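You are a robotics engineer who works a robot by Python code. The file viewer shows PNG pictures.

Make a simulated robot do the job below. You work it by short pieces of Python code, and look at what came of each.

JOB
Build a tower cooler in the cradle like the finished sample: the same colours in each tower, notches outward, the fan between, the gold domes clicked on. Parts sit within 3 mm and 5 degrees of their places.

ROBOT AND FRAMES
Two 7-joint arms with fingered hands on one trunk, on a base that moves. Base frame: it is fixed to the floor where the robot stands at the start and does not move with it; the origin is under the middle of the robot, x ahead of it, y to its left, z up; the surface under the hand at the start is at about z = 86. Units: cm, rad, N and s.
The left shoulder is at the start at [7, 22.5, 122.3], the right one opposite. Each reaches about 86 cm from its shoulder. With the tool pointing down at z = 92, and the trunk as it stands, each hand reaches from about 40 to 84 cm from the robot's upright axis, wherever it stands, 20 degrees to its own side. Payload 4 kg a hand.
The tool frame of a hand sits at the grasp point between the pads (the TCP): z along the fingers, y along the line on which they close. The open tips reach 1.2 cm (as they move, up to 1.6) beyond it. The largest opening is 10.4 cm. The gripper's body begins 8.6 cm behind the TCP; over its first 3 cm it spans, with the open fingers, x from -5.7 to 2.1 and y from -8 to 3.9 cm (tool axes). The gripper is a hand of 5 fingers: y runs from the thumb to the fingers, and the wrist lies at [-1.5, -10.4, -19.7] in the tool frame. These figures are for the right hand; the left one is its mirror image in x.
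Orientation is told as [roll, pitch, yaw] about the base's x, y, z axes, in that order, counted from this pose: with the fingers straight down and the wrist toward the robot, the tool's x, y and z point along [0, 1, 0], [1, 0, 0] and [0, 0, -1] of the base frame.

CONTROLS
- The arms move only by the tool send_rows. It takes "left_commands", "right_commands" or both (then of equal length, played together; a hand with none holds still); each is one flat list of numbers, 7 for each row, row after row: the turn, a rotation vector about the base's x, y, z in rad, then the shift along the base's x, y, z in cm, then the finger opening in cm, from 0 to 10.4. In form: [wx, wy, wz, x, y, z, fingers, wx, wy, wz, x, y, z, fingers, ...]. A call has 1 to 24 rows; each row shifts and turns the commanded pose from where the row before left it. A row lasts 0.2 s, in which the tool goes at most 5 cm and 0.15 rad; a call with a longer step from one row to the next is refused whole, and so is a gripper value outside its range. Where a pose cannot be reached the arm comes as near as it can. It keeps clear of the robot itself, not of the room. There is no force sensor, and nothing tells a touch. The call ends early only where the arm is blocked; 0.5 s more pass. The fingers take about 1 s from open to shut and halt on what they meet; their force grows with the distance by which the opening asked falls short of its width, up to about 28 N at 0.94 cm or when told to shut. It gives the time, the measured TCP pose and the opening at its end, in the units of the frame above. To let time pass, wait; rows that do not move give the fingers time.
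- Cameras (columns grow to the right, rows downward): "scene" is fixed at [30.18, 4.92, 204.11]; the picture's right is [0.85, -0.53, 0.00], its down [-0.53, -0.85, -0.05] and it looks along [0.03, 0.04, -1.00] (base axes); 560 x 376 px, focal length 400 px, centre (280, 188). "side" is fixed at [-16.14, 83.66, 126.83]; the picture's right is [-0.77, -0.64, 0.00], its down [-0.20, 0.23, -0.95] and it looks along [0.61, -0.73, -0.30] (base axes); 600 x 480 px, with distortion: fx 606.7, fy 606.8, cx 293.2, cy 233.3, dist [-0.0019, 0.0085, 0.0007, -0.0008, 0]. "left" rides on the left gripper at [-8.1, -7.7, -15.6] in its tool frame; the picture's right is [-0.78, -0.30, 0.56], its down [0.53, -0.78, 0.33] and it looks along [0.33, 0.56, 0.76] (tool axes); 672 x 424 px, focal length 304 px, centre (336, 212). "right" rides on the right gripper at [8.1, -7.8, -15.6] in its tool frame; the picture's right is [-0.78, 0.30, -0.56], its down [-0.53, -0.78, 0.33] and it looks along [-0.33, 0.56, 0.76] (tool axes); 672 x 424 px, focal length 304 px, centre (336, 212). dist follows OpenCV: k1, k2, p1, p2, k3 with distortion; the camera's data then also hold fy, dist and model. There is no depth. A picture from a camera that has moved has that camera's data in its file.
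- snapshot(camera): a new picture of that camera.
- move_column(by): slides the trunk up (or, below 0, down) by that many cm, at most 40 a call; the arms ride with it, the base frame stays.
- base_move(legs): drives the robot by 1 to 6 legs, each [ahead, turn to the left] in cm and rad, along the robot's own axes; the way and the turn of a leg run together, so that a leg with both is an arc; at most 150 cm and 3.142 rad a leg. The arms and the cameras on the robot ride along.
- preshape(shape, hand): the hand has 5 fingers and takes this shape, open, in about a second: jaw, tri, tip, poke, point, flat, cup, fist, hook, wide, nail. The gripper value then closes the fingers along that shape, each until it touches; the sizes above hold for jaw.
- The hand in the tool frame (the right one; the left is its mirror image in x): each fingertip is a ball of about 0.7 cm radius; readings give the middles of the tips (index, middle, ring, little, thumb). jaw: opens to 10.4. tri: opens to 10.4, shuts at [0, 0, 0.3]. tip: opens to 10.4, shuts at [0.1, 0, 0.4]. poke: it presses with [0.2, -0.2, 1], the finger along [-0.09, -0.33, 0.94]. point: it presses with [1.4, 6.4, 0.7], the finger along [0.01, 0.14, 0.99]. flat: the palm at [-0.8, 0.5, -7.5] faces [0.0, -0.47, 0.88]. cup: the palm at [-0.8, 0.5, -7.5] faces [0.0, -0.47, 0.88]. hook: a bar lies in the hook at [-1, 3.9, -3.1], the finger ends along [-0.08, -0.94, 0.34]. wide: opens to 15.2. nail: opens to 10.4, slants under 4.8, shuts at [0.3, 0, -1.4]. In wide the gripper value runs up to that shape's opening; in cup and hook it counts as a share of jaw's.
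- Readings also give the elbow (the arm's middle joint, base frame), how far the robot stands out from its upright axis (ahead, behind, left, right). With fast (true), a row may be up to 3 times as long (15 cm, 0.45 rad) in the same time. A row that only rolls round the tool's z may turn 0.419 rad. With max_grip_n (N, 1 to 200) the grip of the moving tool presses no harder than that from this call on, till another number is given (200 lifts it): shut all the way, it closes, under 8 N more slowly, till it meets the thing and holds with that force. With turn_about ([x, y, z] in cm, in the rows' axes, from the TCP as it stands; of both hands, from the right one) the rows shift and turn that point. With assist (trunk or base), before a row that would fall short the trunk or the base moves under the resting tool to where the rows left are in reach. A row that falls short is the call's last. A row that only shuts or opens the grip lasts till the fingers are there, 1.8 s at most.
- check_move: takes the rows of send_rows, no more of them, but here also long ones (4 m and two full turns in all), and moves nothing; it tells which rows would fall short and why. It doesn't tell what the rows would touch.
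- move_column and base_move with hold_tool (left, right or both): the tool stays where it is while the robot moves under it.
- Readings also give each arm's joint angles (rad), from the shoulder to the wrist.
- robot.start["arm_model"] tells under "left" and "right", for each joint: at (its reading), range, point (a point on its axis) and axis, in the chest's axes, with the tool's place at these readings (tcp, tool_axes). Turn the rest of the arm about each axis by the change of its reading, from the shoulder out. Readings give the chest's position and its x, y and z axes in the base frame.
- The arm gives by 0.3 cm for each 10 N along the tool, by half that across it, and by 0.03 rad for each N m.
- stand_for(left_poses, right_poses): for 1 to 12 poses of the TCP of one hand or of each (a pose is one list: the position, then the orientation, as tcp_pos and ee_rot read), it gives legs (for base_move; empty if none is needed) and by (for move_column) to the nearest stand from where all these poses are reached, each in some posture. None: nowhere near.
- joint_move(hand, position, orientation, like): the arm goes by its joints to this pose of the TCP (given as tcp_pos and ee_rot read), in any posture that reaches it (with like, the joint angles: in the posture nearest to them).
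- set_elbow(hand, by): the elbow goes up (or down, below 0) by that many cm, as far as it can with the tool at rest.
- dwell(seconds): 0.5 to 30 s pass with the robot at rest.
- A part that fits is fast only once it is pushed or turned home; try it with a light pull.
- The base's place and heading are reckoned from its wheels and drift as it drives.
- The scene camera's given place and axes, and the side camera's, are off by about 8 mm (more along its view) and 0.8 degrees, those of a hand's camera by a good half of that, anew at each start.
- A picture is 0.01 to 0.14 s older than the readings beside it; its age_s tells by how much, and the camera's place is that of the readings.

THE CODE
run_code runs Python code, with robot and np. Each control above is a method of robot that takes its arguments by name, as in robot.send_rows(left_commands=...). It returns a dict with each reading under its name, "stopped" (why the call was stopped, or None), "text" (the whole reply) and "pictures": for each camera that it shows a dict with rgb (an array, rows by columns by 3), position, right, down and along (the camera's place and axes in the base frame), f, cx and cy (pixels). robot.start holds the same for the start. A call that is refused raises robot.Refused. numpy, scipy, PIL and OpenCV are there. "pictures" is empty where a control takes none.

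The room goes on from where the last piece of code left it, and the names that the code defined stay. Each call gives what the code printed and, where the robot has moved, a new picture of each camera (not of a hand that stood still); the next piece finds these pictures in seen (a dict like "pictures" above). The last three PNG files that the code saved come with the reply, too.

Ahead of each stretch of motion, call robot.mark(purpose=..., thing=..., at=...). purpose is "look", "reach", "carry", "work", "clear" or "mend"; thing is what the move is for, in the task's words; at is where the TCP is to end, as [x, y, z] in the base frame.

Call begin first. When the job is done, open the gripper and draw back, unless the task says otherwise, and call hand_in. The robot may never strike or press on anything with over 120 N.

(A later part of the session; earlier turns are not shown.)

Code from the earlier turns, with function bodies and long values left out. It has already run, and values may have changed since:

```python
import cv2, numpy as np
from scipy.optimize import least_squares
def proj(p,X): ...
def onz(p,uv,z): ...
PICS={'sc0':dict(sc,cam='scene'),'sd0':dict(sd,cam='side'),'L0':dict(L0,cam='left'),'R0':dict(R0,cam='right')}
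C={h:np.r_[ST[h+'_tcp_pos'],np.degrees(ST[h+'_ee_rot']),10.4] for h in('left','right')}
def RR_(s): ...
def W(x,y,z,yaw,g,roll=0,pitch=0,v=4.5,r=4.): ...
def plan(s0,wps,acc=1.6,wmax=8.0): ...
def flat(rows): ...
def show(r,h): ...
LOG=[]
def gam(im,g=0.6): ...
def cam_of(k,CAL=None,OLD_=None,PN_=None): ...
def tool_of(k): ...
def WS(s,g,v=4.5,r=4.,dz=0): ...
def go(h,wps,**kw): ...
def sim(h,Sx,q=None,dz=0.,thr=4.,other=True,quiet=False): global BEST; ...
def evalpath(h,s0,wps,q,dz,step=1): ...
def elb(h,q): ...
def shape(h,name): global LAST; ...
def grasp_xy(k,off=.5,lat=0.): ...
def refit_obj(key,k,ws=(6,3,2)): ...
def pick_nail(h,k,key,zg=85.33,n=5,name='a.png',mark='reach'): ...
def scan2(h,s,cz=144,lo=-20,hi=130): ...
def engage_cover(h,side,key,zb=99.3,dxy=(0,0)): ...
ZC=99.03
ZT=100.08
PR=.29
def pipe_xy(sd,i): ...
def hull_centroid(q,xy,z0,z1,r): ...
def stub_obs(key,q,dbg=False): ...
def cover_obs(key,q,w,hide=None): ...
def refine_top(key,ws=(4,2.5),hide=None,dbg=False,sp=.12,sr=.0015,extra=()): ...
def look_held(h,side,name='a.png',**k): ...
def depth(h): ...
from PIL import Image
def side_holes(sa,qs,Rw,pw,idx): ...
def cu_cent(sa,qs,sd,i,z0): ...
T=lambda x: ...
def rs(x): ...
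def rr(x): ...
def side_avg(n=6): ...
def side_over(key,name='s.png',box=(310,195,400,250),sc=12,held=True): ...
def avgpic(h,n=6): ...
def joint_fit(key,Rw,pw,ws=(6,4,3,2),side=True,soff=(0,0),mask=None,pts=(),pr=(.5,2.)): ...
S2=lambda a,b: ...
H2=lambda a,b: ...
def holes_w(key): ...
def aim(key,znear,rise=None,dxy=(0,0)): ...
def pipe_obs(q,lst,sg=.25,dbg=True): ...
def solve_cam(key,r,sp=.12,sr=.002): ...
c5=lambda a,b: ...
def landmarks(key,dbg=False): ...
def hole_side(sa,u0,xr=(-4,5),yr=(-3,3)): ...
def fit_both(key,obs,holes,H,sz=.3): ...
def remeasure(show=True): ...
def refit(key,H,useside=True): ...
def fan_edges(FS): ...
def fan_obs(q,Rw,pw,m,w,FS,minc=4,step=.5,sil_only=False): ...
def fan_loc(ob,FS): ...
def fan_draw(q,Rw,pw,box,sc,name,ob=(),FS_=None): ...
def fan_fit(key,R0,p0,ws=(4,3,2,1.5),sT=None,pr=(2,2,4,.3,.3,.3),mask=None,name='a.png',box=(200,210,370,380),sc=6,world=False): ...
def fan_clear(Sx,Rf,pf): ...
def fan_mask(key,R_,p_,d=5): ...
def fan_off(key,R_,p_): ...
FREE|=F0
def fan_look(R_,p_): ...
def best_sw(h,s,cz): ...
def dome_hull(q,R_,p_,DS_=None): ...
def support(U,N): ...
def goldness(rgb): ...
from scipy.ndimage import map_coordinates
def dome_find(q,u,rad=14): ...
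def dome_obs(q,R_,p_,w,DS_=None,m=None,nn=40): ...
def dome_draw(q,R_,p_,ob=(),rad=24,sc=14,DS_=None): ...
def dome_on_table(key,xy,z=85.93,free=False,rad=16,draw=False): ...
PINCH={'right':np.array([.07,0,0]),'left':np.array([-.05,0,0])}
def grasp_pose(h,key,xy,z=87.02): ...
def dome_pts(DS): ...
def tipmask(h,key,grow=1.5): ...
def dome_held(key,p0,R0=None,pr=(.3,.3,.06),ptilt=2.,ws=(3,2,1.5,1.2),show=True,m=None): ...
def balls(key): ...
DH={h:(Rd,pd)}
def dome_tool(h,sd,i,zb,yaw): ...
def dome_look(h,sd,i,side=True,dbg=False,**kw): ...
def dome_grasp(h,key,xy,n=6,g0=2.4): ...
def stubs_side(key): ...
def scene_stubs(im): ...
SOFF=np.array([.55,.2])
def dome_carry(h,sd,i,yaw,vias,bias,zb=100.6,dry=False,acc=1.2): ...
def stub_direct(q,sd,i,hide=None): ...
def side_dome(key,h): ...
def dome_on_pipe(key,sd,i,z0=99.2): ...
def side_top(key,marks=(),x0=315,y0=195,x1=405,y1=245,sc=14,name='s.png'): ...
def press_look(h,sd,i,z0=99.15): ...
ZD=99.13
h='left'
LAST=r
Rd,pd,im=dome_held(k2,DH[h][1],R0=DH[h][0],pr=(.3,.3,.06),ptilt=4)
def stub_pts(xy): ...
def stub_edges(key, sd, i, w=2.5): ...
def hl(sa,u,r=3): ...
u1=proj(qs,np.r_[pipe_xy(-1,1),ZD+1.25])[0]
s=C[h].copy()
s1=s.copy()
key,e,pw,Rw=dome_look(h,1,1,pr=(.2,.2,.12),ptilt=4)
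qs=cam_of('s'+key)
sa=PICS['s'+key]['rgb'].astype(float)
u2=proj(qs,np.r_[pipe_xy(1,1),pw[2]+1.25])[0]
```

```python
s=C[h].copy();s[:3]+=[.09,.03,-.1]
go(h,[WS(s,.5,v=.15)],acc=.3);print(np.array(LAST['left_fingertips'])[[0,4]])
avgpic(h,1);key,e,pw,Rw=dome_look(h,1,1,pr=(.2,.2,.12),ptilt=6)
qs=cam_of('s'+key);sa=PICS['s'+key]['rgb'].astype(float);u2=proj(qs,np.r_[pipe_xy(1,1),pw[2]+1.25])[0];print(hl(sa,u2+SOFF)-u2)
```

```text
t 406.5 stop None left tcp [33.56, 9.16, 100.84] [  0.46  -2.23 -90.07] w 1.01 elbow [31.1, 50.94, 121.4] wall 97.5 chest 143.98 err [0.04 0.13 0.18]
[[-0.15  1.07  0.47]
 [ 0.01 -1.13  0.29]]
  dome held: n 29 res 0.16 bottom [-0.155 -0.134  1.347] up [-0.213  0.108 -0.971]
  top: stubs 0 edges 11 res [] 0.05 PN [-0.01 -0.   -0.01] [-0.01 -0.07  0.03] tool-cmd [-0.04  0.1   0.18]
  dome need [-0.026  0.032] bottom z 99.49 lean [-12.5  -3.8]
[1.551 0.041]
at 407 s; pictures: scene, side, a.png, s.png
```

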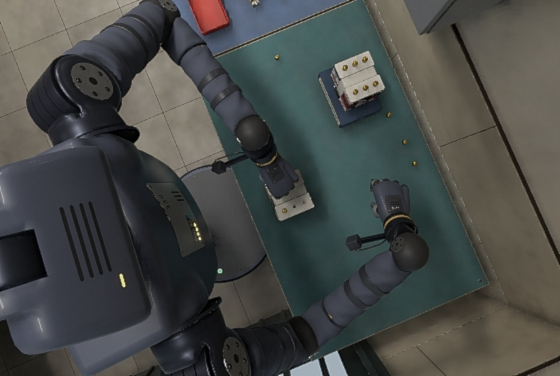

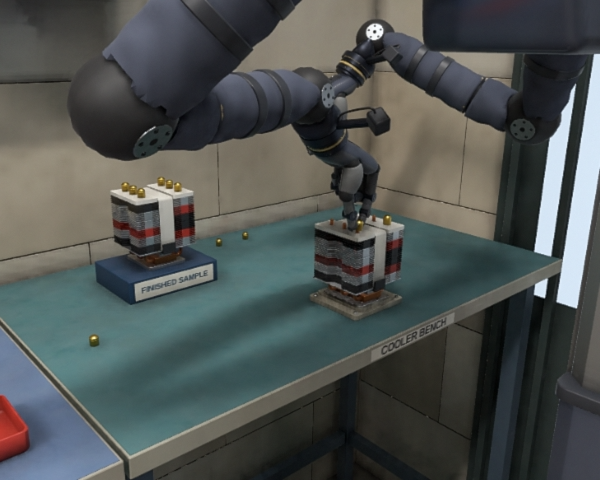

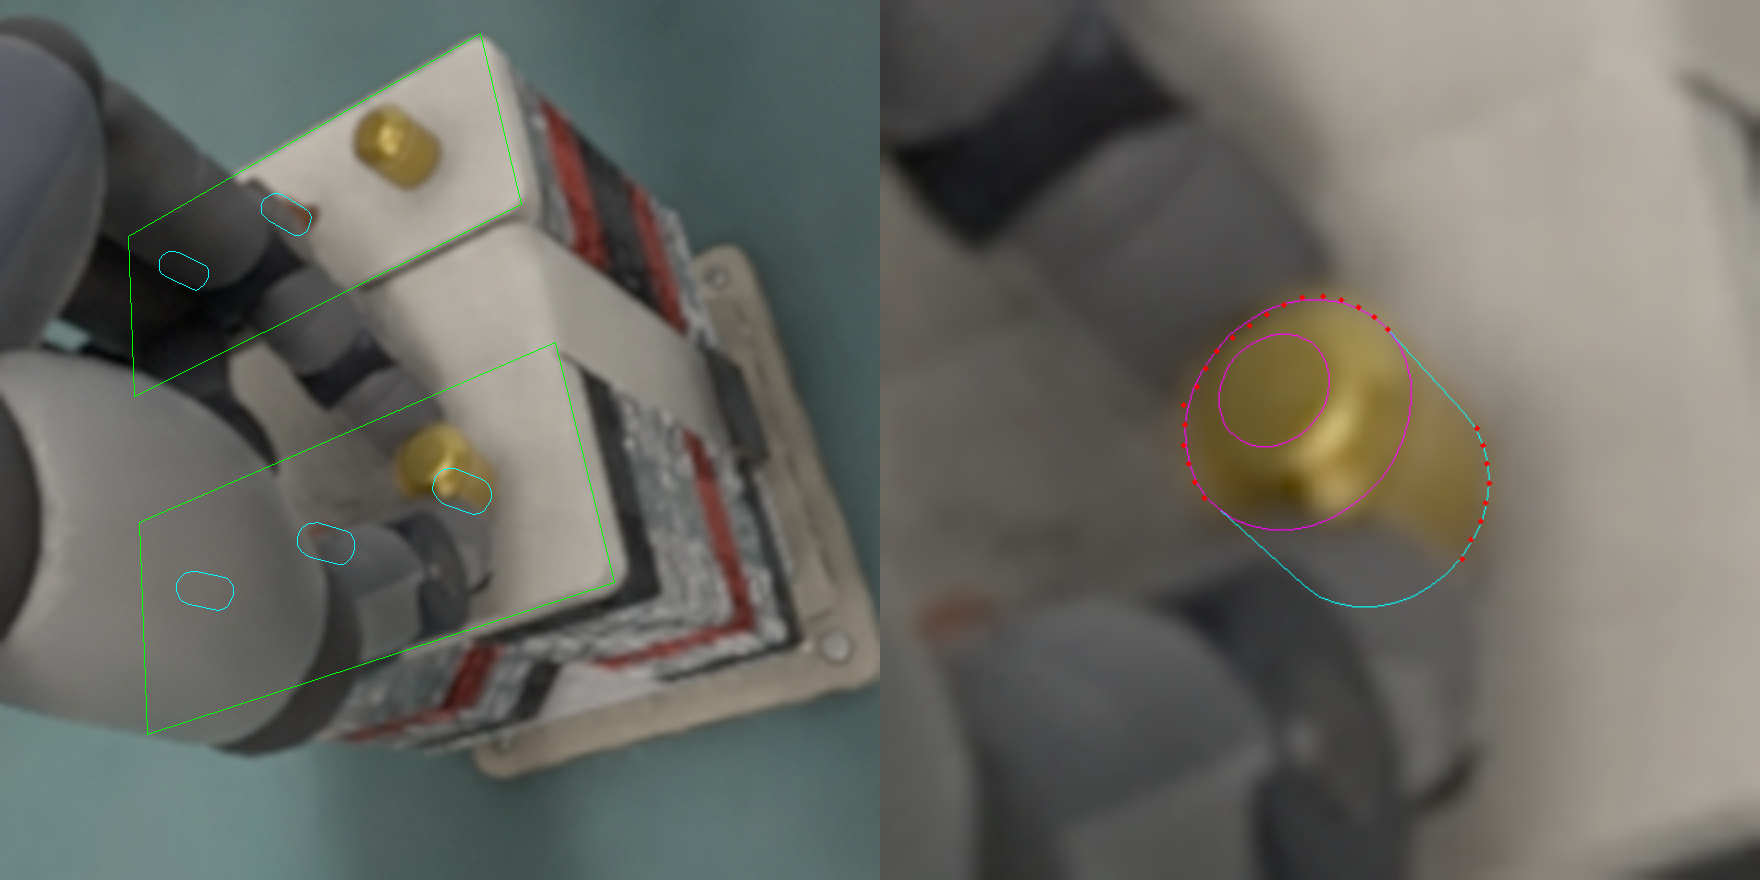

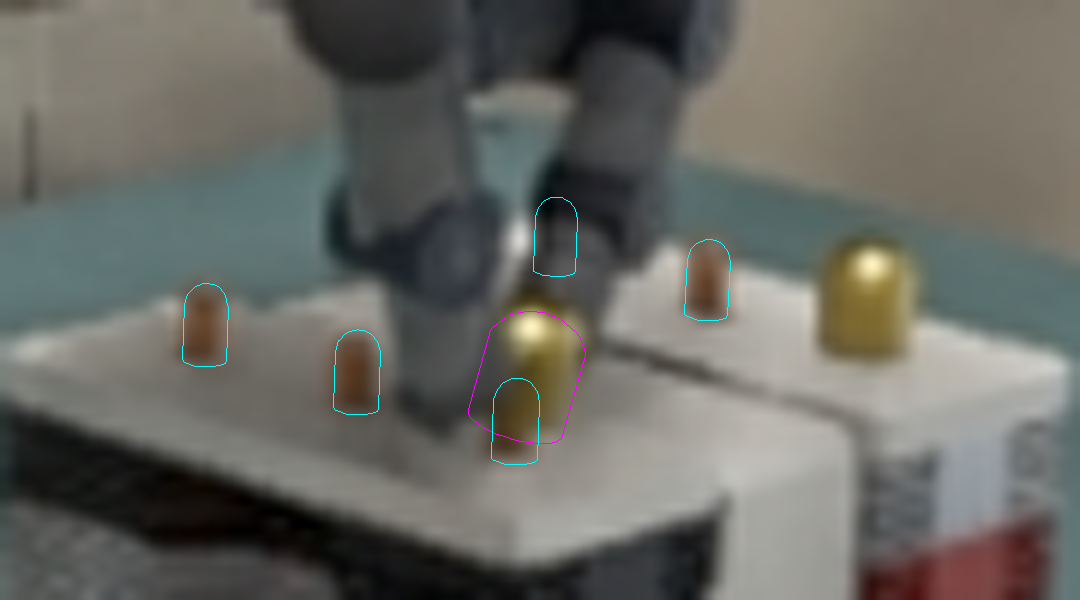

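```python
s=C[h].copy();s[:3]+=[.18,.04,-.03]
go(h,[WS(s,.5,v=.15)],acc=.3);print(np.array(LAST['left_fingertips'])[[0,4]])
avgpic(h,1);key,e,pw,Rw=dome_look(h,1,1,pr=(.2,.2,.12),ptilt=6)
qs=cam_of('s'+key);sa=PICS['s'+key]['rgb'].astype(float);u2=proj(qs,np.r_[pipe_xy(1,1),pw[2]+1.25])[0];print(hl(sa,u2+SOFF)-u2)
```

```text
t 407.2 stop None left tcp [33.58, 9.32, 100.97] [  0.46  -2.23 -90.07] w 1.02 elbow [30.86, 51.32, 121.33] wall 97.8 chest 143.98 err [-0.12  0.25  0.34]
[[-0.15  1.07  0.47]
 [-0.13 -1.1   0.3 ]]
  dome held: n 27 res 0.26 bottom [-0.253 -0.094  1.323] up [-0.137  0.084 -0.987]
  top: stubs 0 edges 13 res [] 0.11 PN [ 0.01  0.   -0.  ] [ 0.    0.02 -0.05] tool-cmd [-0.11  0.19  0.27]
  dome need [-0.036 -0.062] bottom z 99.58 lean [-8.3 -2.5]
[1.092 0.456]
at 407 s; pictures: scene, side, a.png, s.png
```

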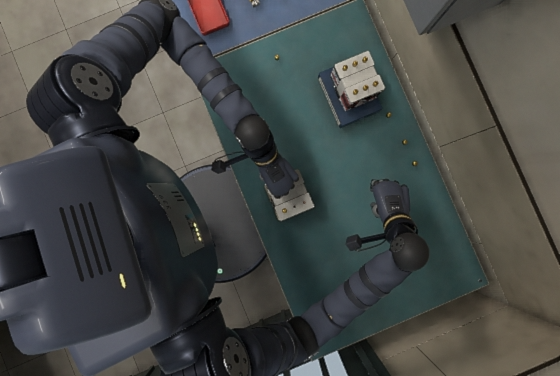

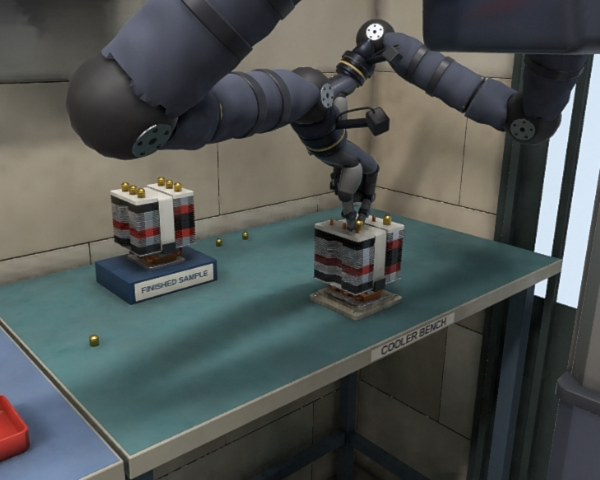

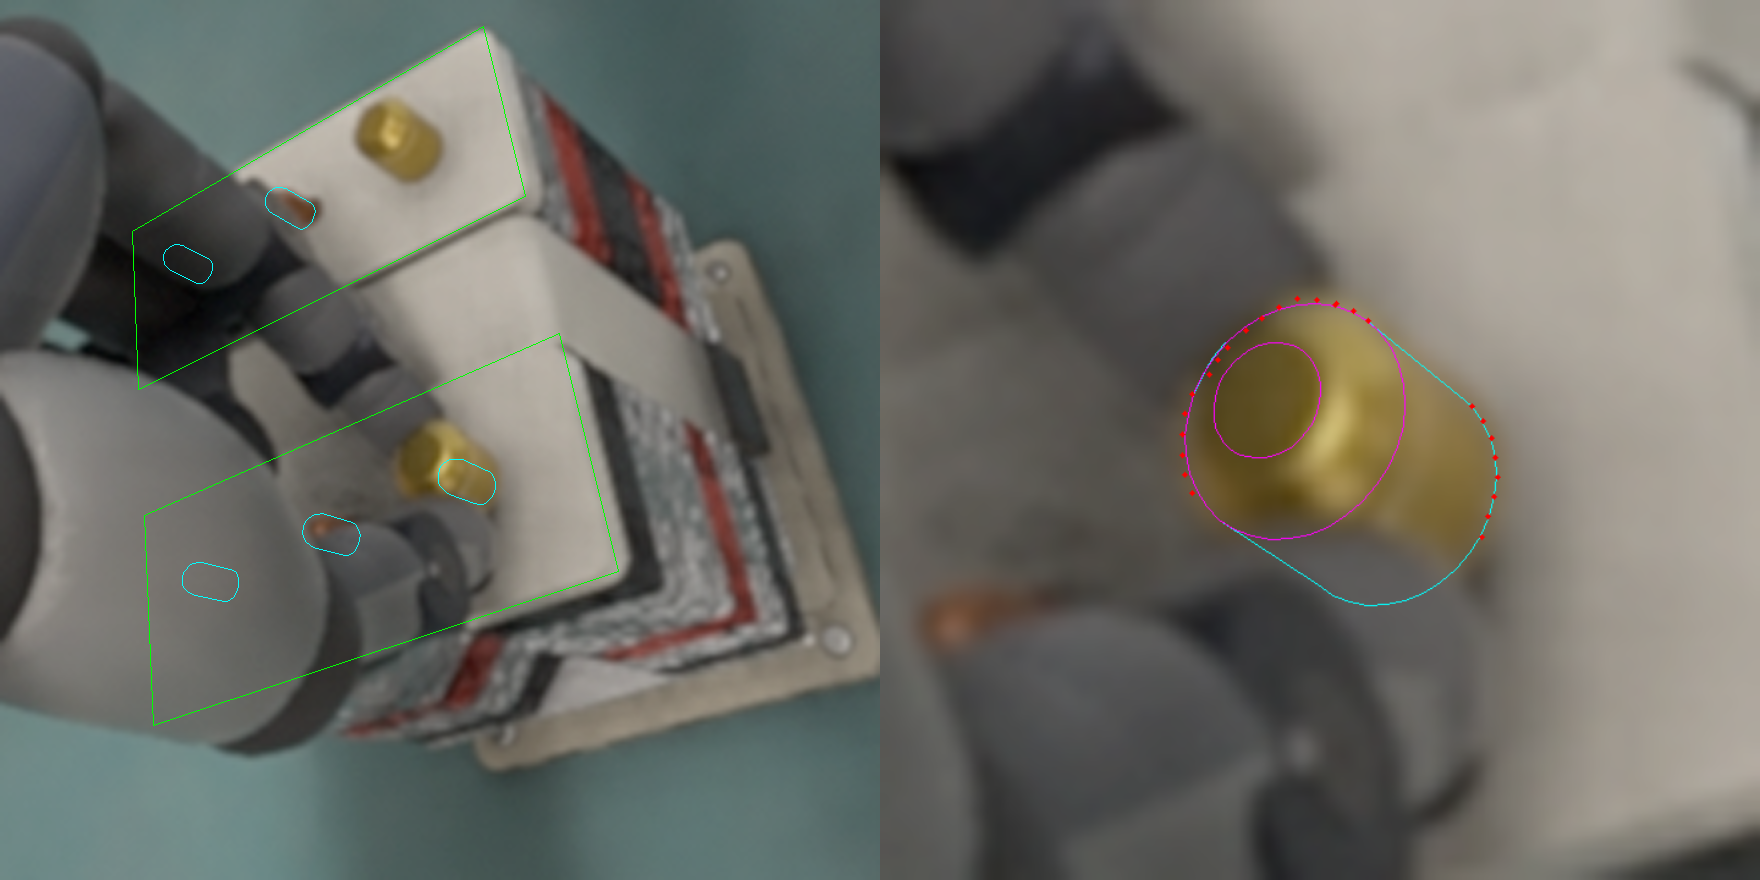

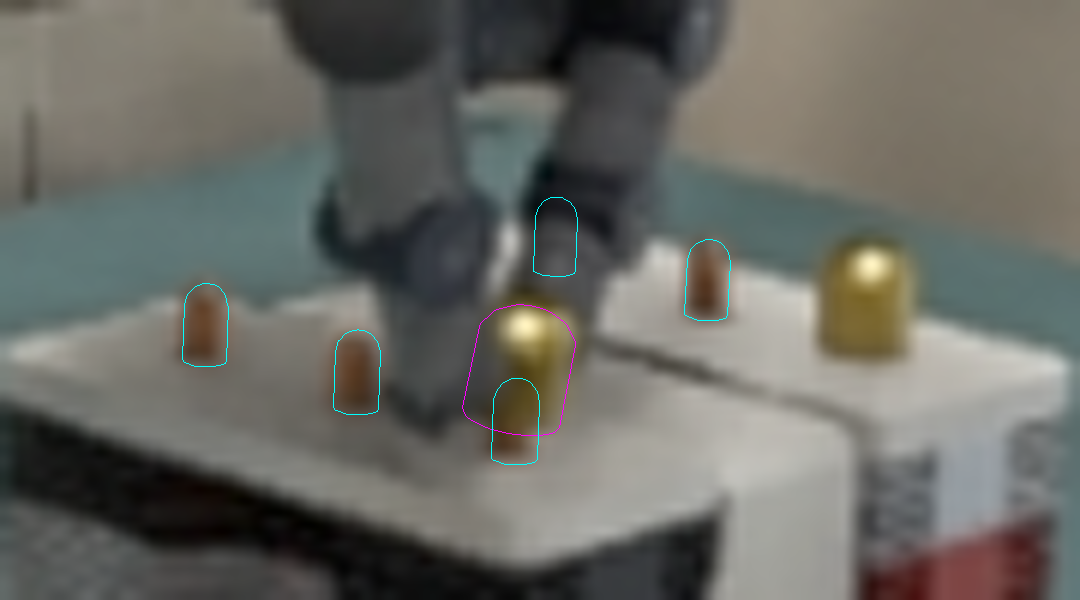

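```python
def rows_do(h,rows,**kw):
    global LAST
    r=robot.send_rows(**{h+'_commands':flat(rows)},**kw);LAST=r;C[h][:3]+=np.sum(rows,0)[3:6];C[h][6]=rows[-1][6];LOG.append((h,C[h].copy(),r));show(r,h);print('  tips',np.array(r[h+'_fingertips'])[[0,4]].tolist())
    if r['stopped']: print(r['text']);raise RuntimeError('stopped')
    return r
rows_do(h,[[0,0,0,.04,0,-.11,.5],[0,0,0,.04,0,-.11,.5],[0,0,0,0,0,0,.5],[0,0,0,0,0,0,2.],[0,0,0,0,0,.35,2.],[0,0,0,0,0,.6,2.],[0,0,0,0,0,.35,2.]])
FREE.discard((1,1))
key=press_look(h,1,1,z0=99.25)
def hl_dome(key,sd,i):
    qs=cam_of('s'+key);sa=PICS['s'+key]['rgb'].astype(float);u=proj(qs,np.r_[pipe_xy(sd,i),ZD+1.25])[0];d=hl(sa,u+SOFF)-u;print('  highlight',(sd,i),d.round(2));return d
hl_dome(key,1,1);hl_dome(key,-1,1)
```

```text
t 409.4 stop None left tcp [33.77, 9.11, 102.0] [  0.46  -2.23 -90.07] w 2.16 elbow [31.61, 51.65, 121.5] wall 98.2 chest 143.98 err [-0.01  0.04  0.29]
  tips [[-0.02, 1.76, 0.41], [0.03, -1.72, 0.31]]
  top: stubs 0 edges 15 res [] 0.12 PN [0.03 0.   0.01] [ 0.02  0.12 -0.07] tool-cmd [0.16 0.17 0.25]
  tool [ 33.94   9.23 101.96]
  dome held: n 40 res 0.31 bottom [-0.405 -0.048  2.683] up [-0.079 -0.043 -0.996]
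  dome off pipe [ 0.246 -0.058] bottom z 99.27 lean [-5.   4.8]
  highlight (1, 1) [ 0.72 -0.3 ]
  highlight (-1, 1) [0.72 0.44]
at 409 s; pictures: scene, left, side, s.png, a.png
```

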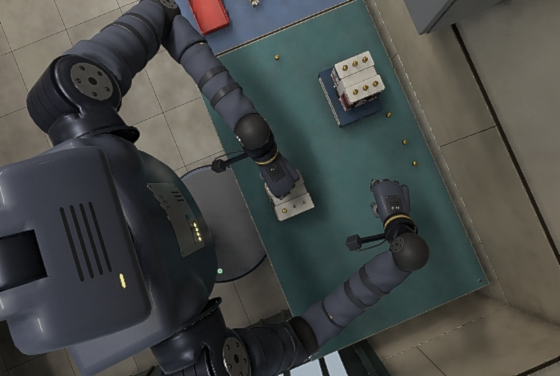

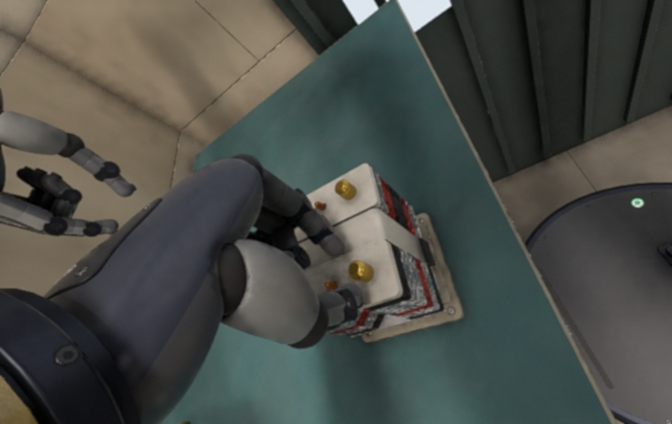

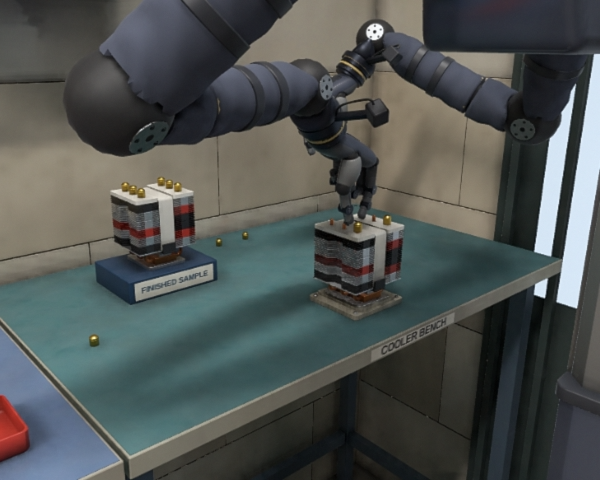

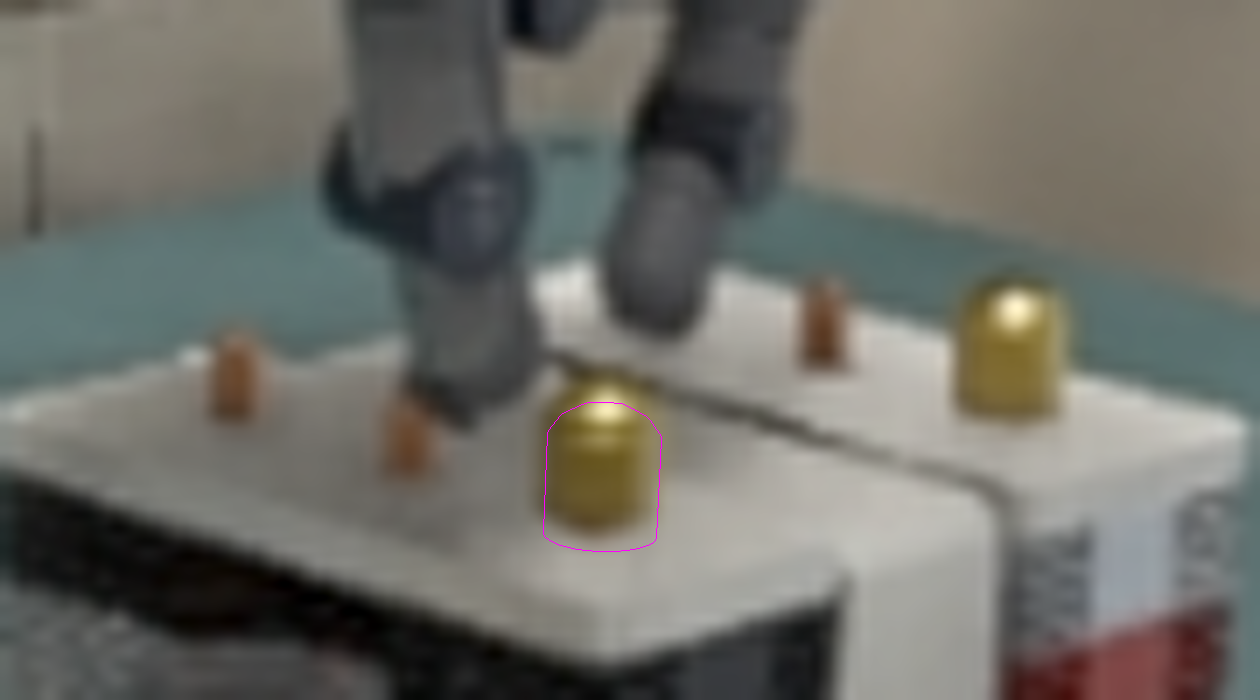

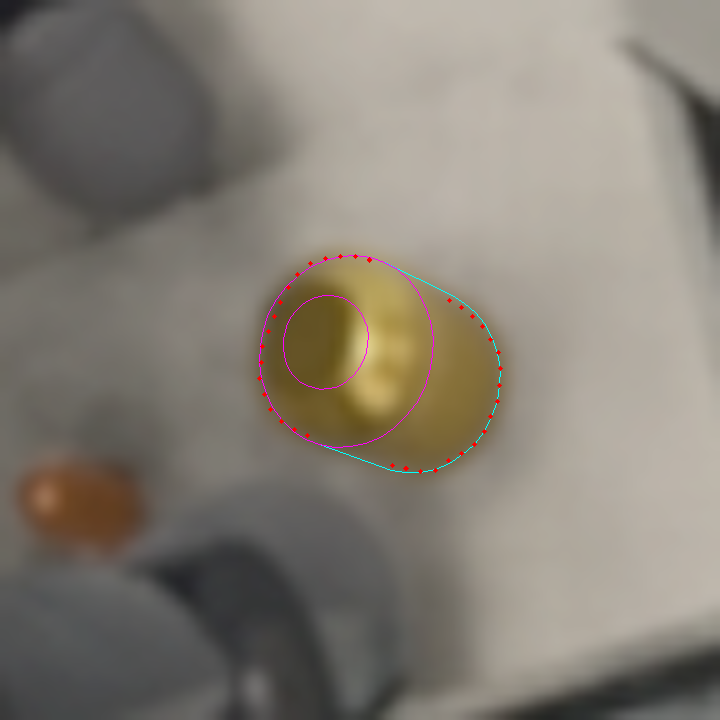

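```python
robot.mark(purpose='work',thing='gold dome',at=[33.5,9.2,101.4])
rows_do(h,[[0,0,0,-.22,0,0,0.],[0,0,0,0,0,-.2,0]],max_grip_n=200)
key=press_look(h,1,1,z0=99.25);hl_dome(key,1,1)
```

```text
t 410.3 stop None left tcp [33.5, 9.3, 101.64] [  0.46  -2.23 -90.07] w 0.76 elbow [31.37, 51.34, 121.68] wall 97.9 chest 143.98 err [-0.06  0.23  0.13]
  tips [[-0.1, 0.86, 0.44], [-0.15, -1.1, 0.32]]
  top: stubs 0 edges 13 res [] 0.18 PN [-0.    0.    0.02] [0.01 0.09 0.04] tool-cmd [-0.08  0.28  0.26]
  tool [ 33.48   9.34 101.78]
  dome held: n 25 res 0.30 bottom [0.015 0.082 2.871] up [-0.13  -0.071 -0.989]
  dome off pipe [ 0.206 -0.087] bottom z 98.91 lean [-7.8  6.4]
  highlight (1, 1) [ 0.61 -0.07]
at 411 s; pictures: scene, left, side, s.png, a.png
```

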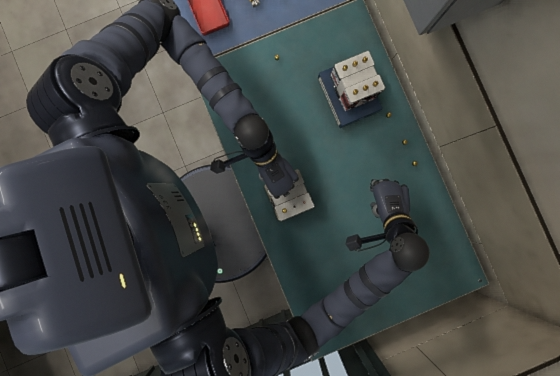

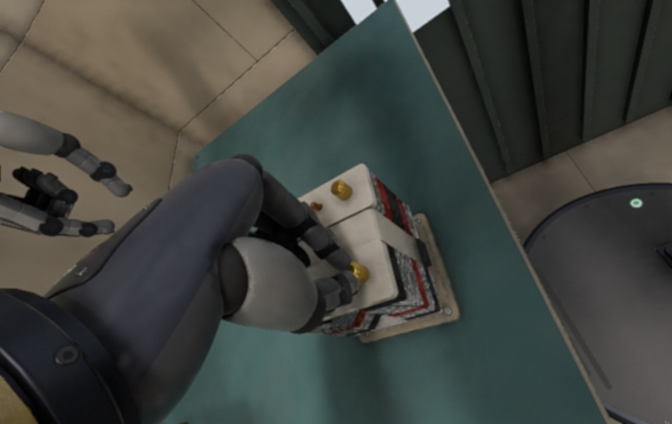

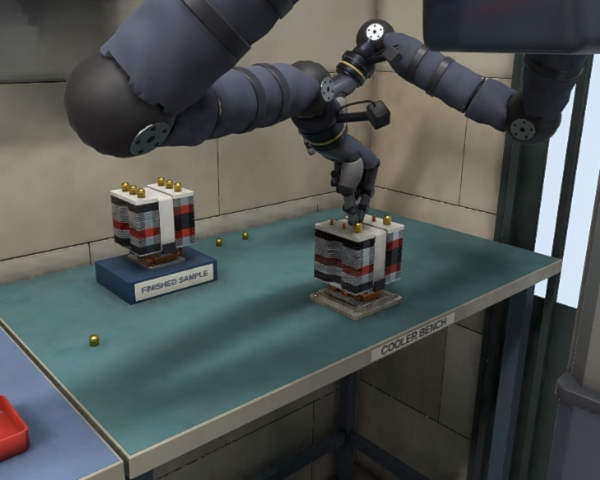

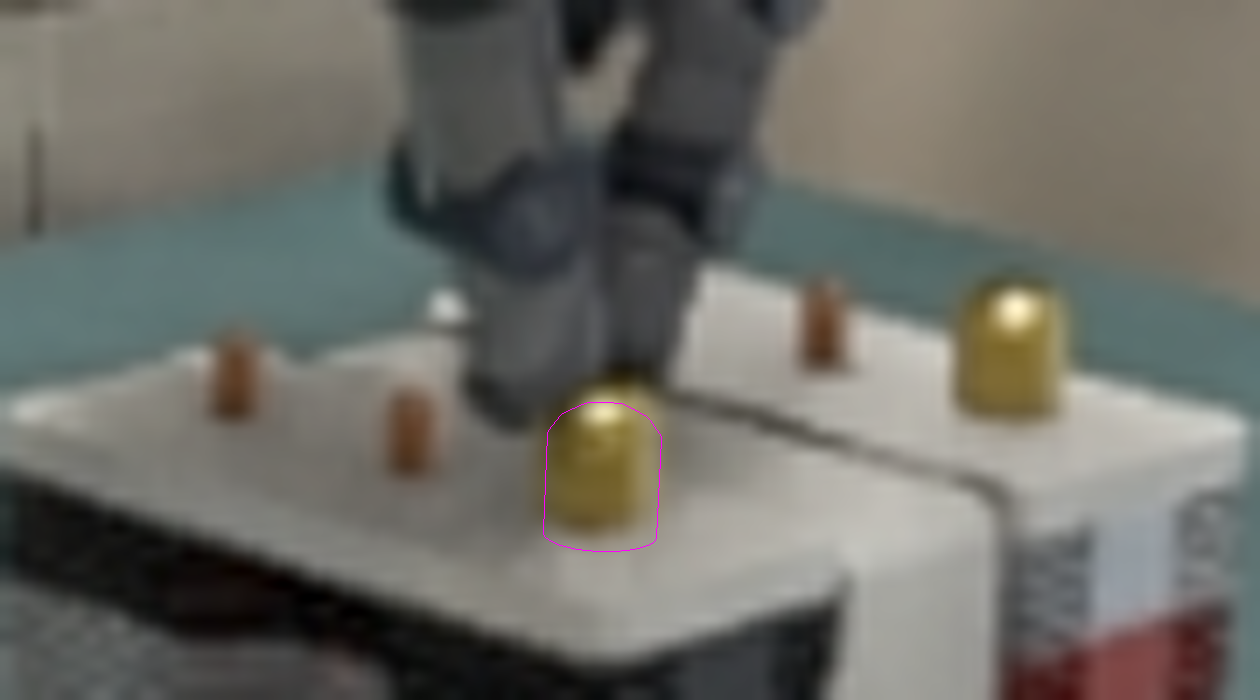

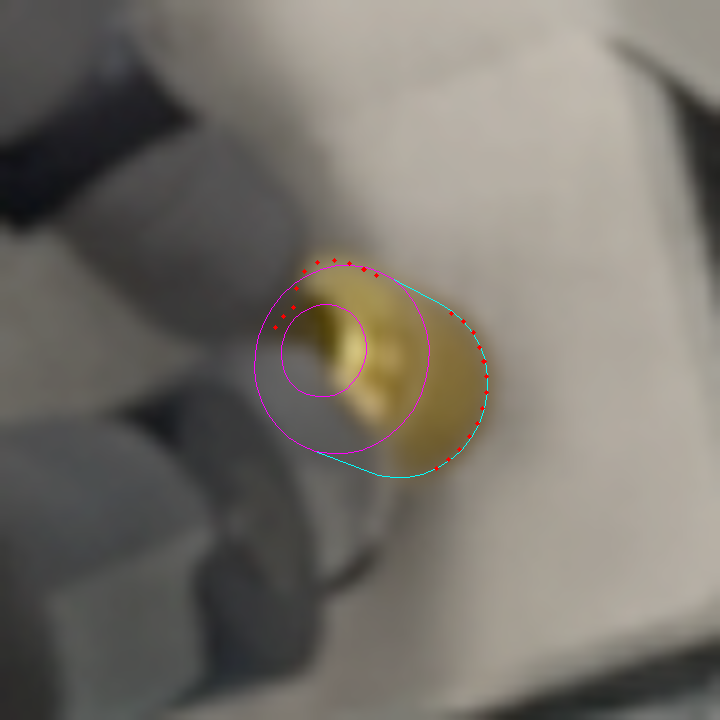

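```python
r=robot.dwell(seconds=.5);LAST=r;show(r,h);tp=np.array(r['left_fingertips'])[[0,4]];print(tp)
if tp[0,1]-tp[1,1]<1.5:
    rows_do(h,[[0,0,0,.05,.03,-.25,0.],[0,0,0,.03,.04,-.25,0],[0,0,0,0,.04,-.2,0]])
    key=press_look(h,1,1,z0=99.25);hl_dome(key,1,1)
```

```text
t 411.0 stop None left tcp [33.66, 9.27, 101.6] [  0.46  -2.23 -90.07] w 0.01 elbow [30.91, 51.3, 121.54] wall 97.8 chest 143.98 err [0.1  0.2  0.09]
[[-0.26  0.45  0.45]
 [ 0.   -0.58  0.32]]
 t 412.1 stop None left tcp [33.63, 9.16, 101.54] [  0.29  -2.75 -90.07] w 0.01 elbow [31.15, 51.49, 121.55] wall 98.0 chest 144.0 err [-0.01 -0.02  0.73]
  tips [[-0.18, 0.37, 0.41], [0.05, -0.66, 0.34]]
  top: stubs 0 edges 14 res [] 0.11 PN [0.   0.   0.01] [ 0.  0. -0.] tool-cmd [-0.23  0.1   0.82]
  tool [ 33.41   9.28 101.63]
  dome held: n 24 res 0.30 bottom [-0.056 -0.066  2.629] up [-0.035  0.04  -0.999]
  dome off pipe [ 0.048 -0.017] bottom z 99.00 lean [-2.1  0.4]
  highlight (1, 1) [0.51 0.61]
at 412 s; pictures: scene, side, s.png, a.png
```

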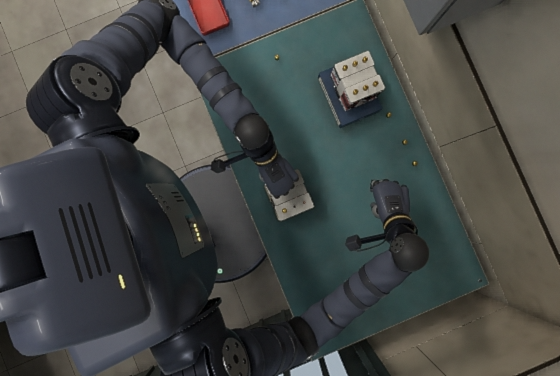

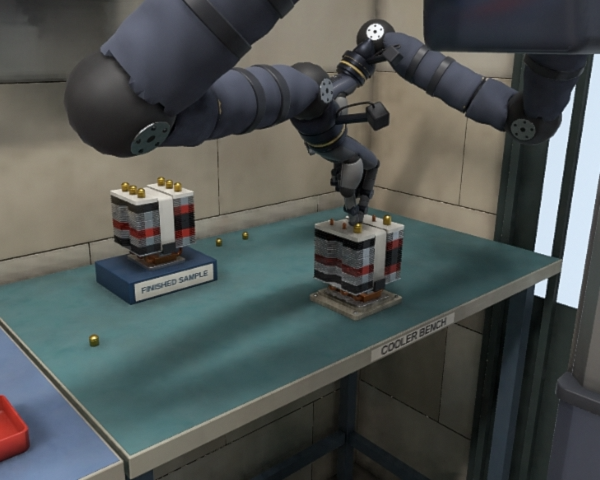

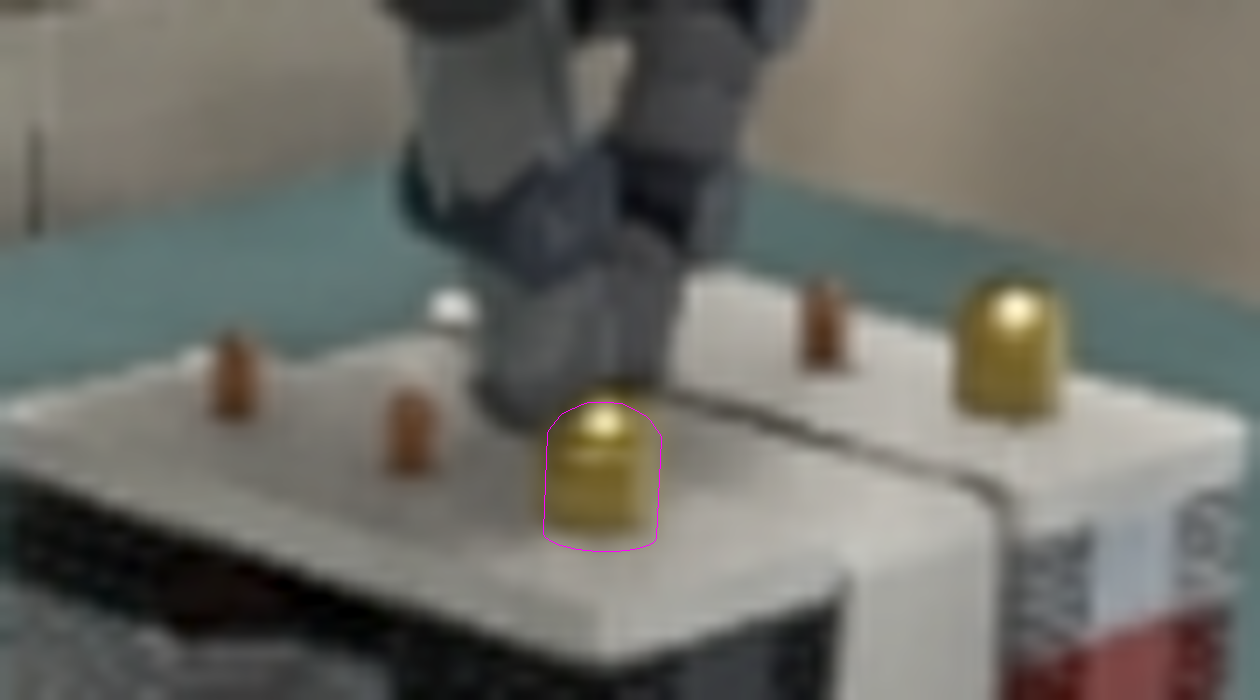

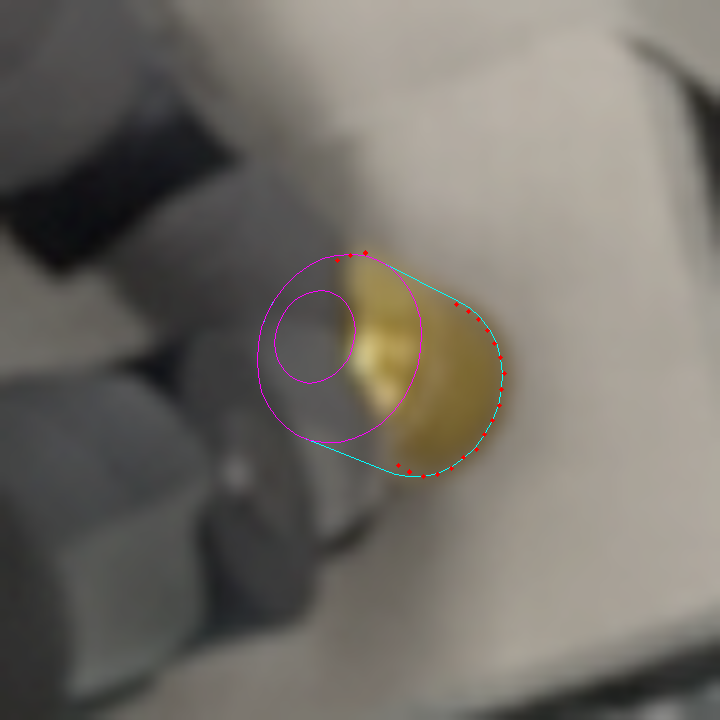

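```python
def pull_check(h,sd,i,xy,zup,zg,lift=.42):
    d1=np.r_[xy,zup]-C[h][:3];dz=zg-zup
    rows_do(h,[[0,0,0,*(d1*.5),0],[0,0,0,*(d1*.5),0],[0,0,0,0,0,0,2.],[0,0,0,0,0,dz*.3,2.],[0,0,0,0,0,dz*.45,2.],[0,0,0,0,0,dz*.25,2.]])
    rows_do(h,[[0,0,0,0,0,0,.7],[0,0,0,0,0,0,.7],[0,0,0,0,0,0,.7]],max_grip_n=3)
    k0=avgpic(h,2);hl_dome(k0,sd,i)
    rows_do(h,[[0,0,0,0,0,lift*.5,.7],[0,0,0,0,0,lift*.5,.7]])
    key=press_look(h,sd,i,z0=99.2);hl_dome(key,sd,i);x0=290 if h=='right' else 312
    Image.fromarray(np.hstack([cv2.resize(gam(PICS[k]['rgb'],.7)[235:305,x0:x0+70],None,fx=10,fy=10,interpolation=cv2.INTER_CUBIC) for k in(k0,key)])).save('b.png');return key
print(C[h])
key=pull_check(h,1,1,np.array([33.6,9.07]),101.6,100.22)
```

```text
[ 33.643   9.178 100.814   0.     -2.    -90.      0.   ]
 t 414.3 stop None left tcp [33.66, 9.15, 100.55] [  0.    -2.23 -90.01] w 2.08 elbow [30.93, 51.22, 121.21] wall 97.7 chest 143.88 err [0.06 0.08 0.33]
  tips [[-0.04, 1.54, 0.34], [0.01, -1.8, 0.28]]
 t 415.8 stop None left tcp [33.66, 9.14, 100.54] [  0.    -2.23 -90.01] w 1.26 elbow [30.93, 51.22, 121.21] wall 97.7 chest 143.88 err [0.06 0.07 0.32]
  tips [[-0.09, 1.1, 0.42], [0.01, -1.32, 0.21]]
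  highlight (1, 1) [0.51 0.59]
 t 416.5 stop None left tcp [33.77, 9.22, 100.85] [  0.    -2.23 -90.01] w 1.25 elbow [31.0, 51.2, 121.14] wall 97.7 chest 143.88 err [0.17 0.15 0.21]
  tips [[-0.09, 1.1, 0.42], [0.01, -1.32, 0.21]]
  top: stubs 0 edges 11 res [] 0.10 PN [0. 0. 0.] [ 0.  0. -0.] tool-cmd [0.09 0.12 0.14]
  tool [ 33.69   9.19 100.78]
  dome held: n 31 res 0.17 bottom [-0.288 -0.075  1.693] up [-0.055 -0.004 -0.998]
  dome off pipe [ 0.096 -0.03 ] bottom z 99.09 lean [-3.3  2.4]
  highlight (1, 1) [0.49 0.59]
at 416 s; pictures: scene, left, side, s.png, a.png, b.png
```

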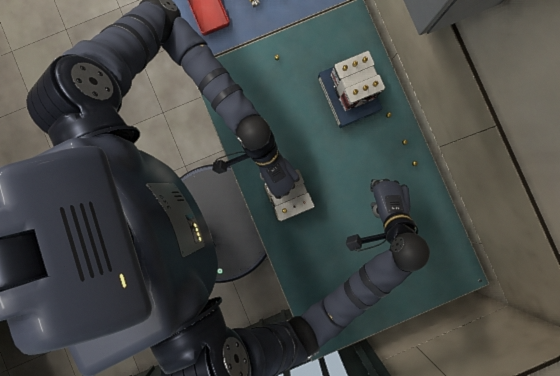

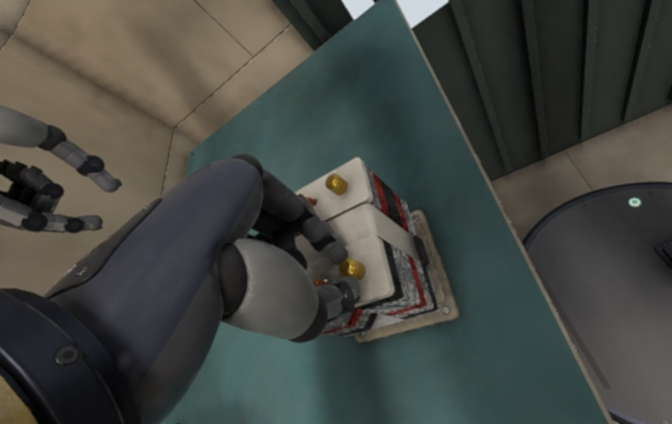

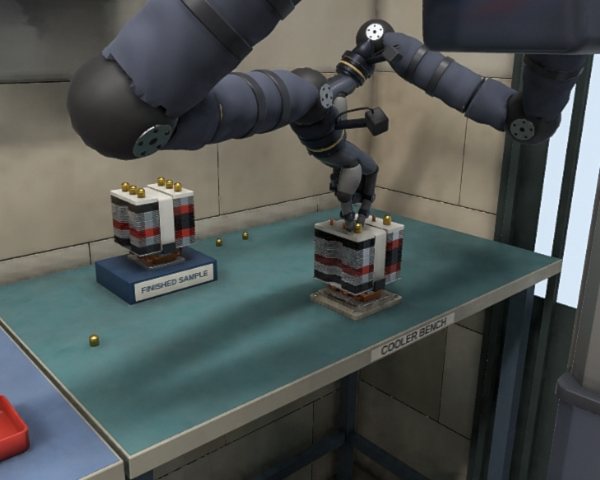

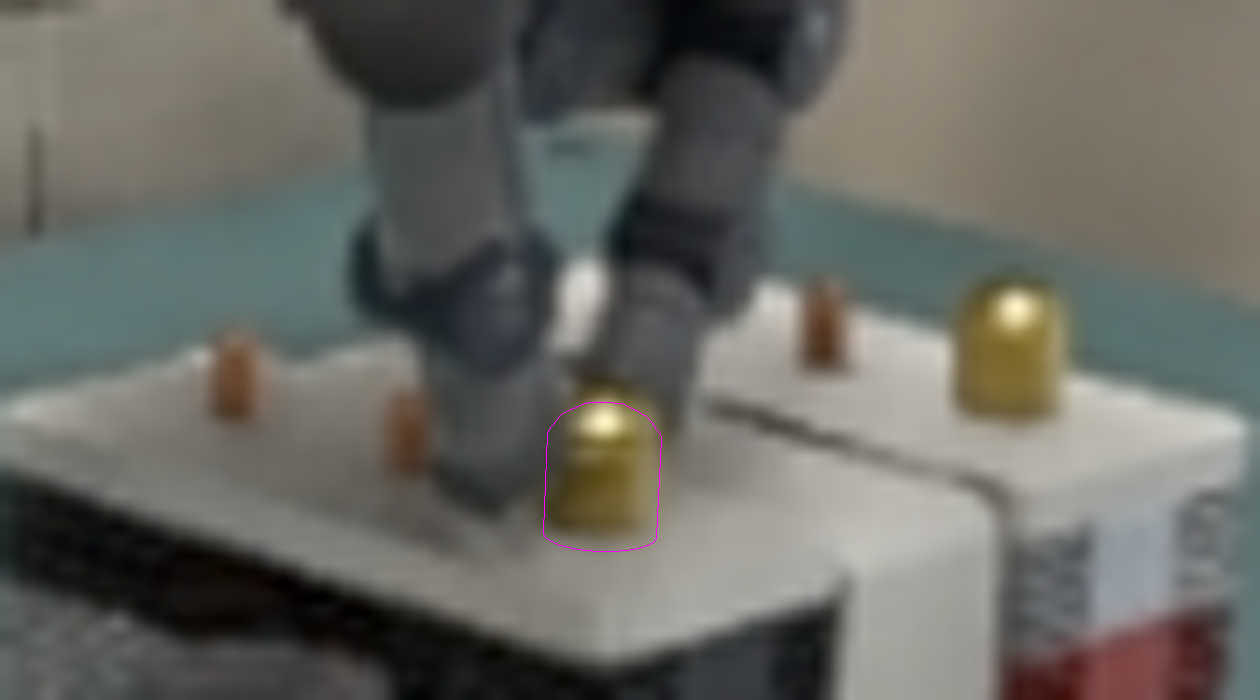

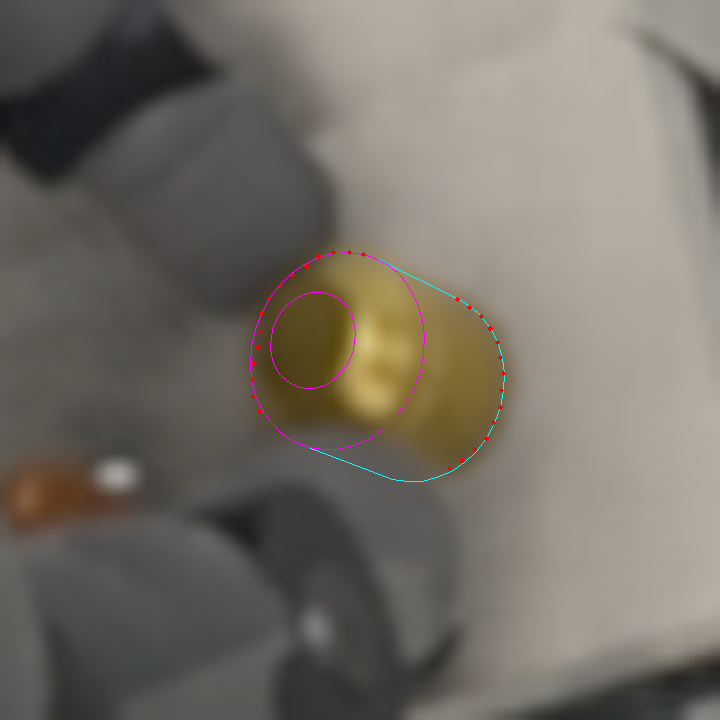

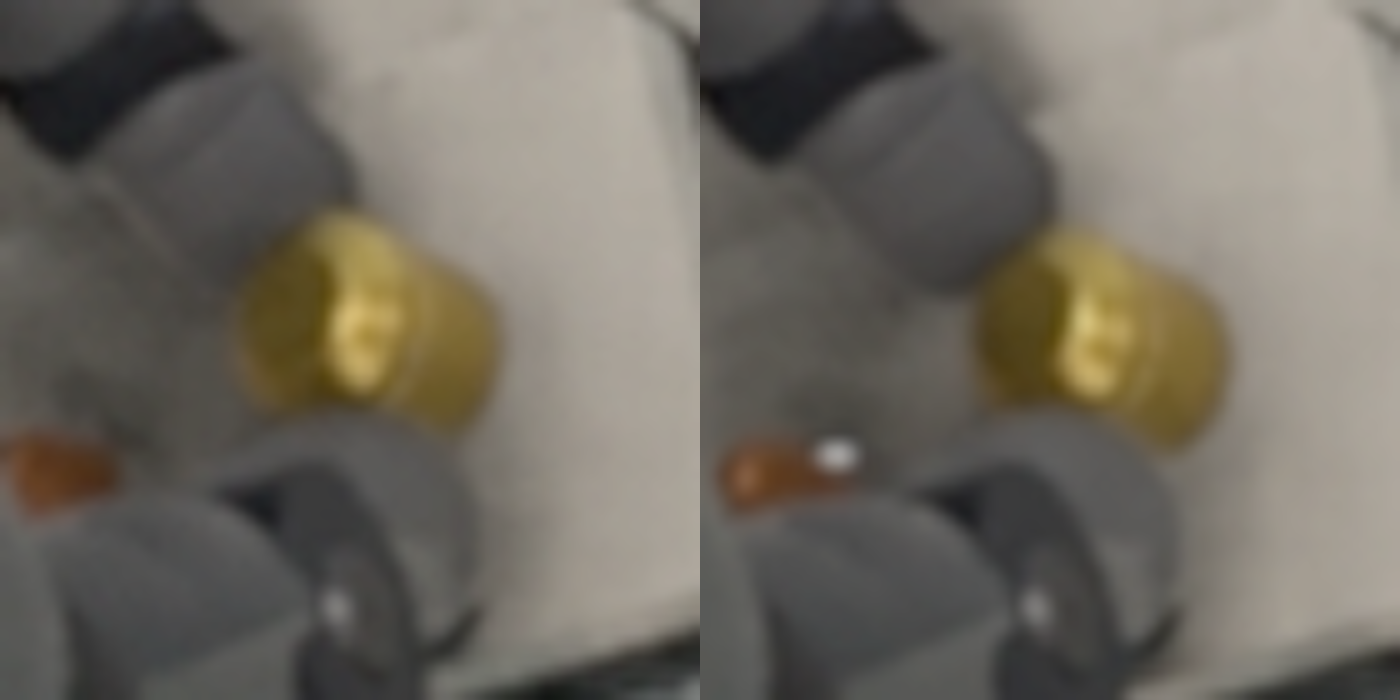

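```python
xy=np.array([54.94,42.2]);bias=np.array([0,.15,.27])
s=np.r_[0,0,0,0,-2,-65.];s[:3]=np.r_[xy,85.93]-RR_(s)@PINCH[h]-bias
s0=C[h].copy()
wps=[WS(s0,2.8,v=1.,r=.4,dz=.6),W(33.8,10,104.2,-89,2.8,pitch=-2,v=2.5,r=2.5),W(42,23,103,-80,2.8,pitch=-2,v=4.4,r=5),WS(s,2.8,v=4.4,r=3,dz=6.),WS(s,2.8,v=2.,dz=2.0)]
Sx=plan(C[h],wps,acc=1.2);print(Sx[:,[0,1,2,5,6]].round(1));sim(h,Sx);print(evalpath(h,C[h],wps,LAST[h+'_joint angles'],0)[1])
robot.mark(purpose='reach',thing='gold dome',at=[float(xy[0]),float(xy[1]),87.3])
go(h,wps,acc=1.2,max_grip_n=6)
avgpic(h,1);key=avgpic(h,4);xy,im=dome_on_table(key,xy,rad=20,draw=True);Image.fromarray(im).save('a.png');print(LAST['left_fingertips'],tool_of(key)[1]-C[h][:3]);side_top(key);hl_dome(key,1,1);hl_dome(key,-1,1)
```

```text
[[ 33.6   9.1 100.6 -90.    0.7]
 [ 33.6   9.1 100.8 -90.    1.3]
 [ 33.6   9.1 101.  -90.    2.1]
 [ 33.6   9.2 101.6 -89.9   2.8]
 [ 33.9  10.  103.5 -89.1   2.8]
 [ 35.5  12.7 104.  -87.2   2.8]
 [ 37.7  16.1 103.6 -84.7   2.8]
 [ 39.8  19.4 103.3 -82.5   2.8]
 [ 41.6  22.3 102.8 -80.4   2.8]
 [ 43.5  25.1 101.8 -78.3   2.8]
 [ 45.3  27.9 100.5 -76.2   2.8]
 [ 47.5  31.1  98.8 -73.7   2.8]
 [ 49.7  34.3  97.1 -71.1   2.8]
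 [ 51.9  37.6  95.4 -68.6   2.8]
 [ 53.8  40.5  93.8 -66.3   2.8]
 [ 54.8  42.   91.6 -65.1   2.8]
 [ 55.   42.1  89.7 -65.    2.8]
 [ 55.   42.1  89.  -65.    2.8]]
  sim left 17 rows ikerr 0.001 sw 95 elbow [ 27.  59. 127.] q2 0.96 near limits {} {'cooler/hand': (-0.6, 1), 'plates/hand': (0.5, 1), 'table/hand': (1.9, 17)}
{'wall': 48.33, 'torso': 8.73, 'j4': 0.3, 'j6': 1.05, 'j2': 0.64, 'obs': 13.77, 'err': 0.0, 'jo': 0.82}
 t 420.3 stop None left tcp [55.16, 42.43, 89.32] [  0.29  -2.23 -65.2 ] w 2.83 elbow [27.12, 59.2, 126.53] wall 105.0 chest 144.08 err [0.2  0.28 0.28]
  dome L194 [54.894 42.102  0.62   1.12   1.42 ] 40 res 2.00
[[-0.02, 2.1, 0.4], [0.96, -0.38, -4.63], [2.55, -0.68, -5.52], [3.61, -0.87, -6.16], [-0.02, -2.2, 0.29]] [0.19  0.177 0.348]
  highlight (1, 1) [ 0.95 -0.43]
  highlight (-1, 1) [0.67 0.48]
at 420 s; pictures: scene, left, side, a.png, s.png
```

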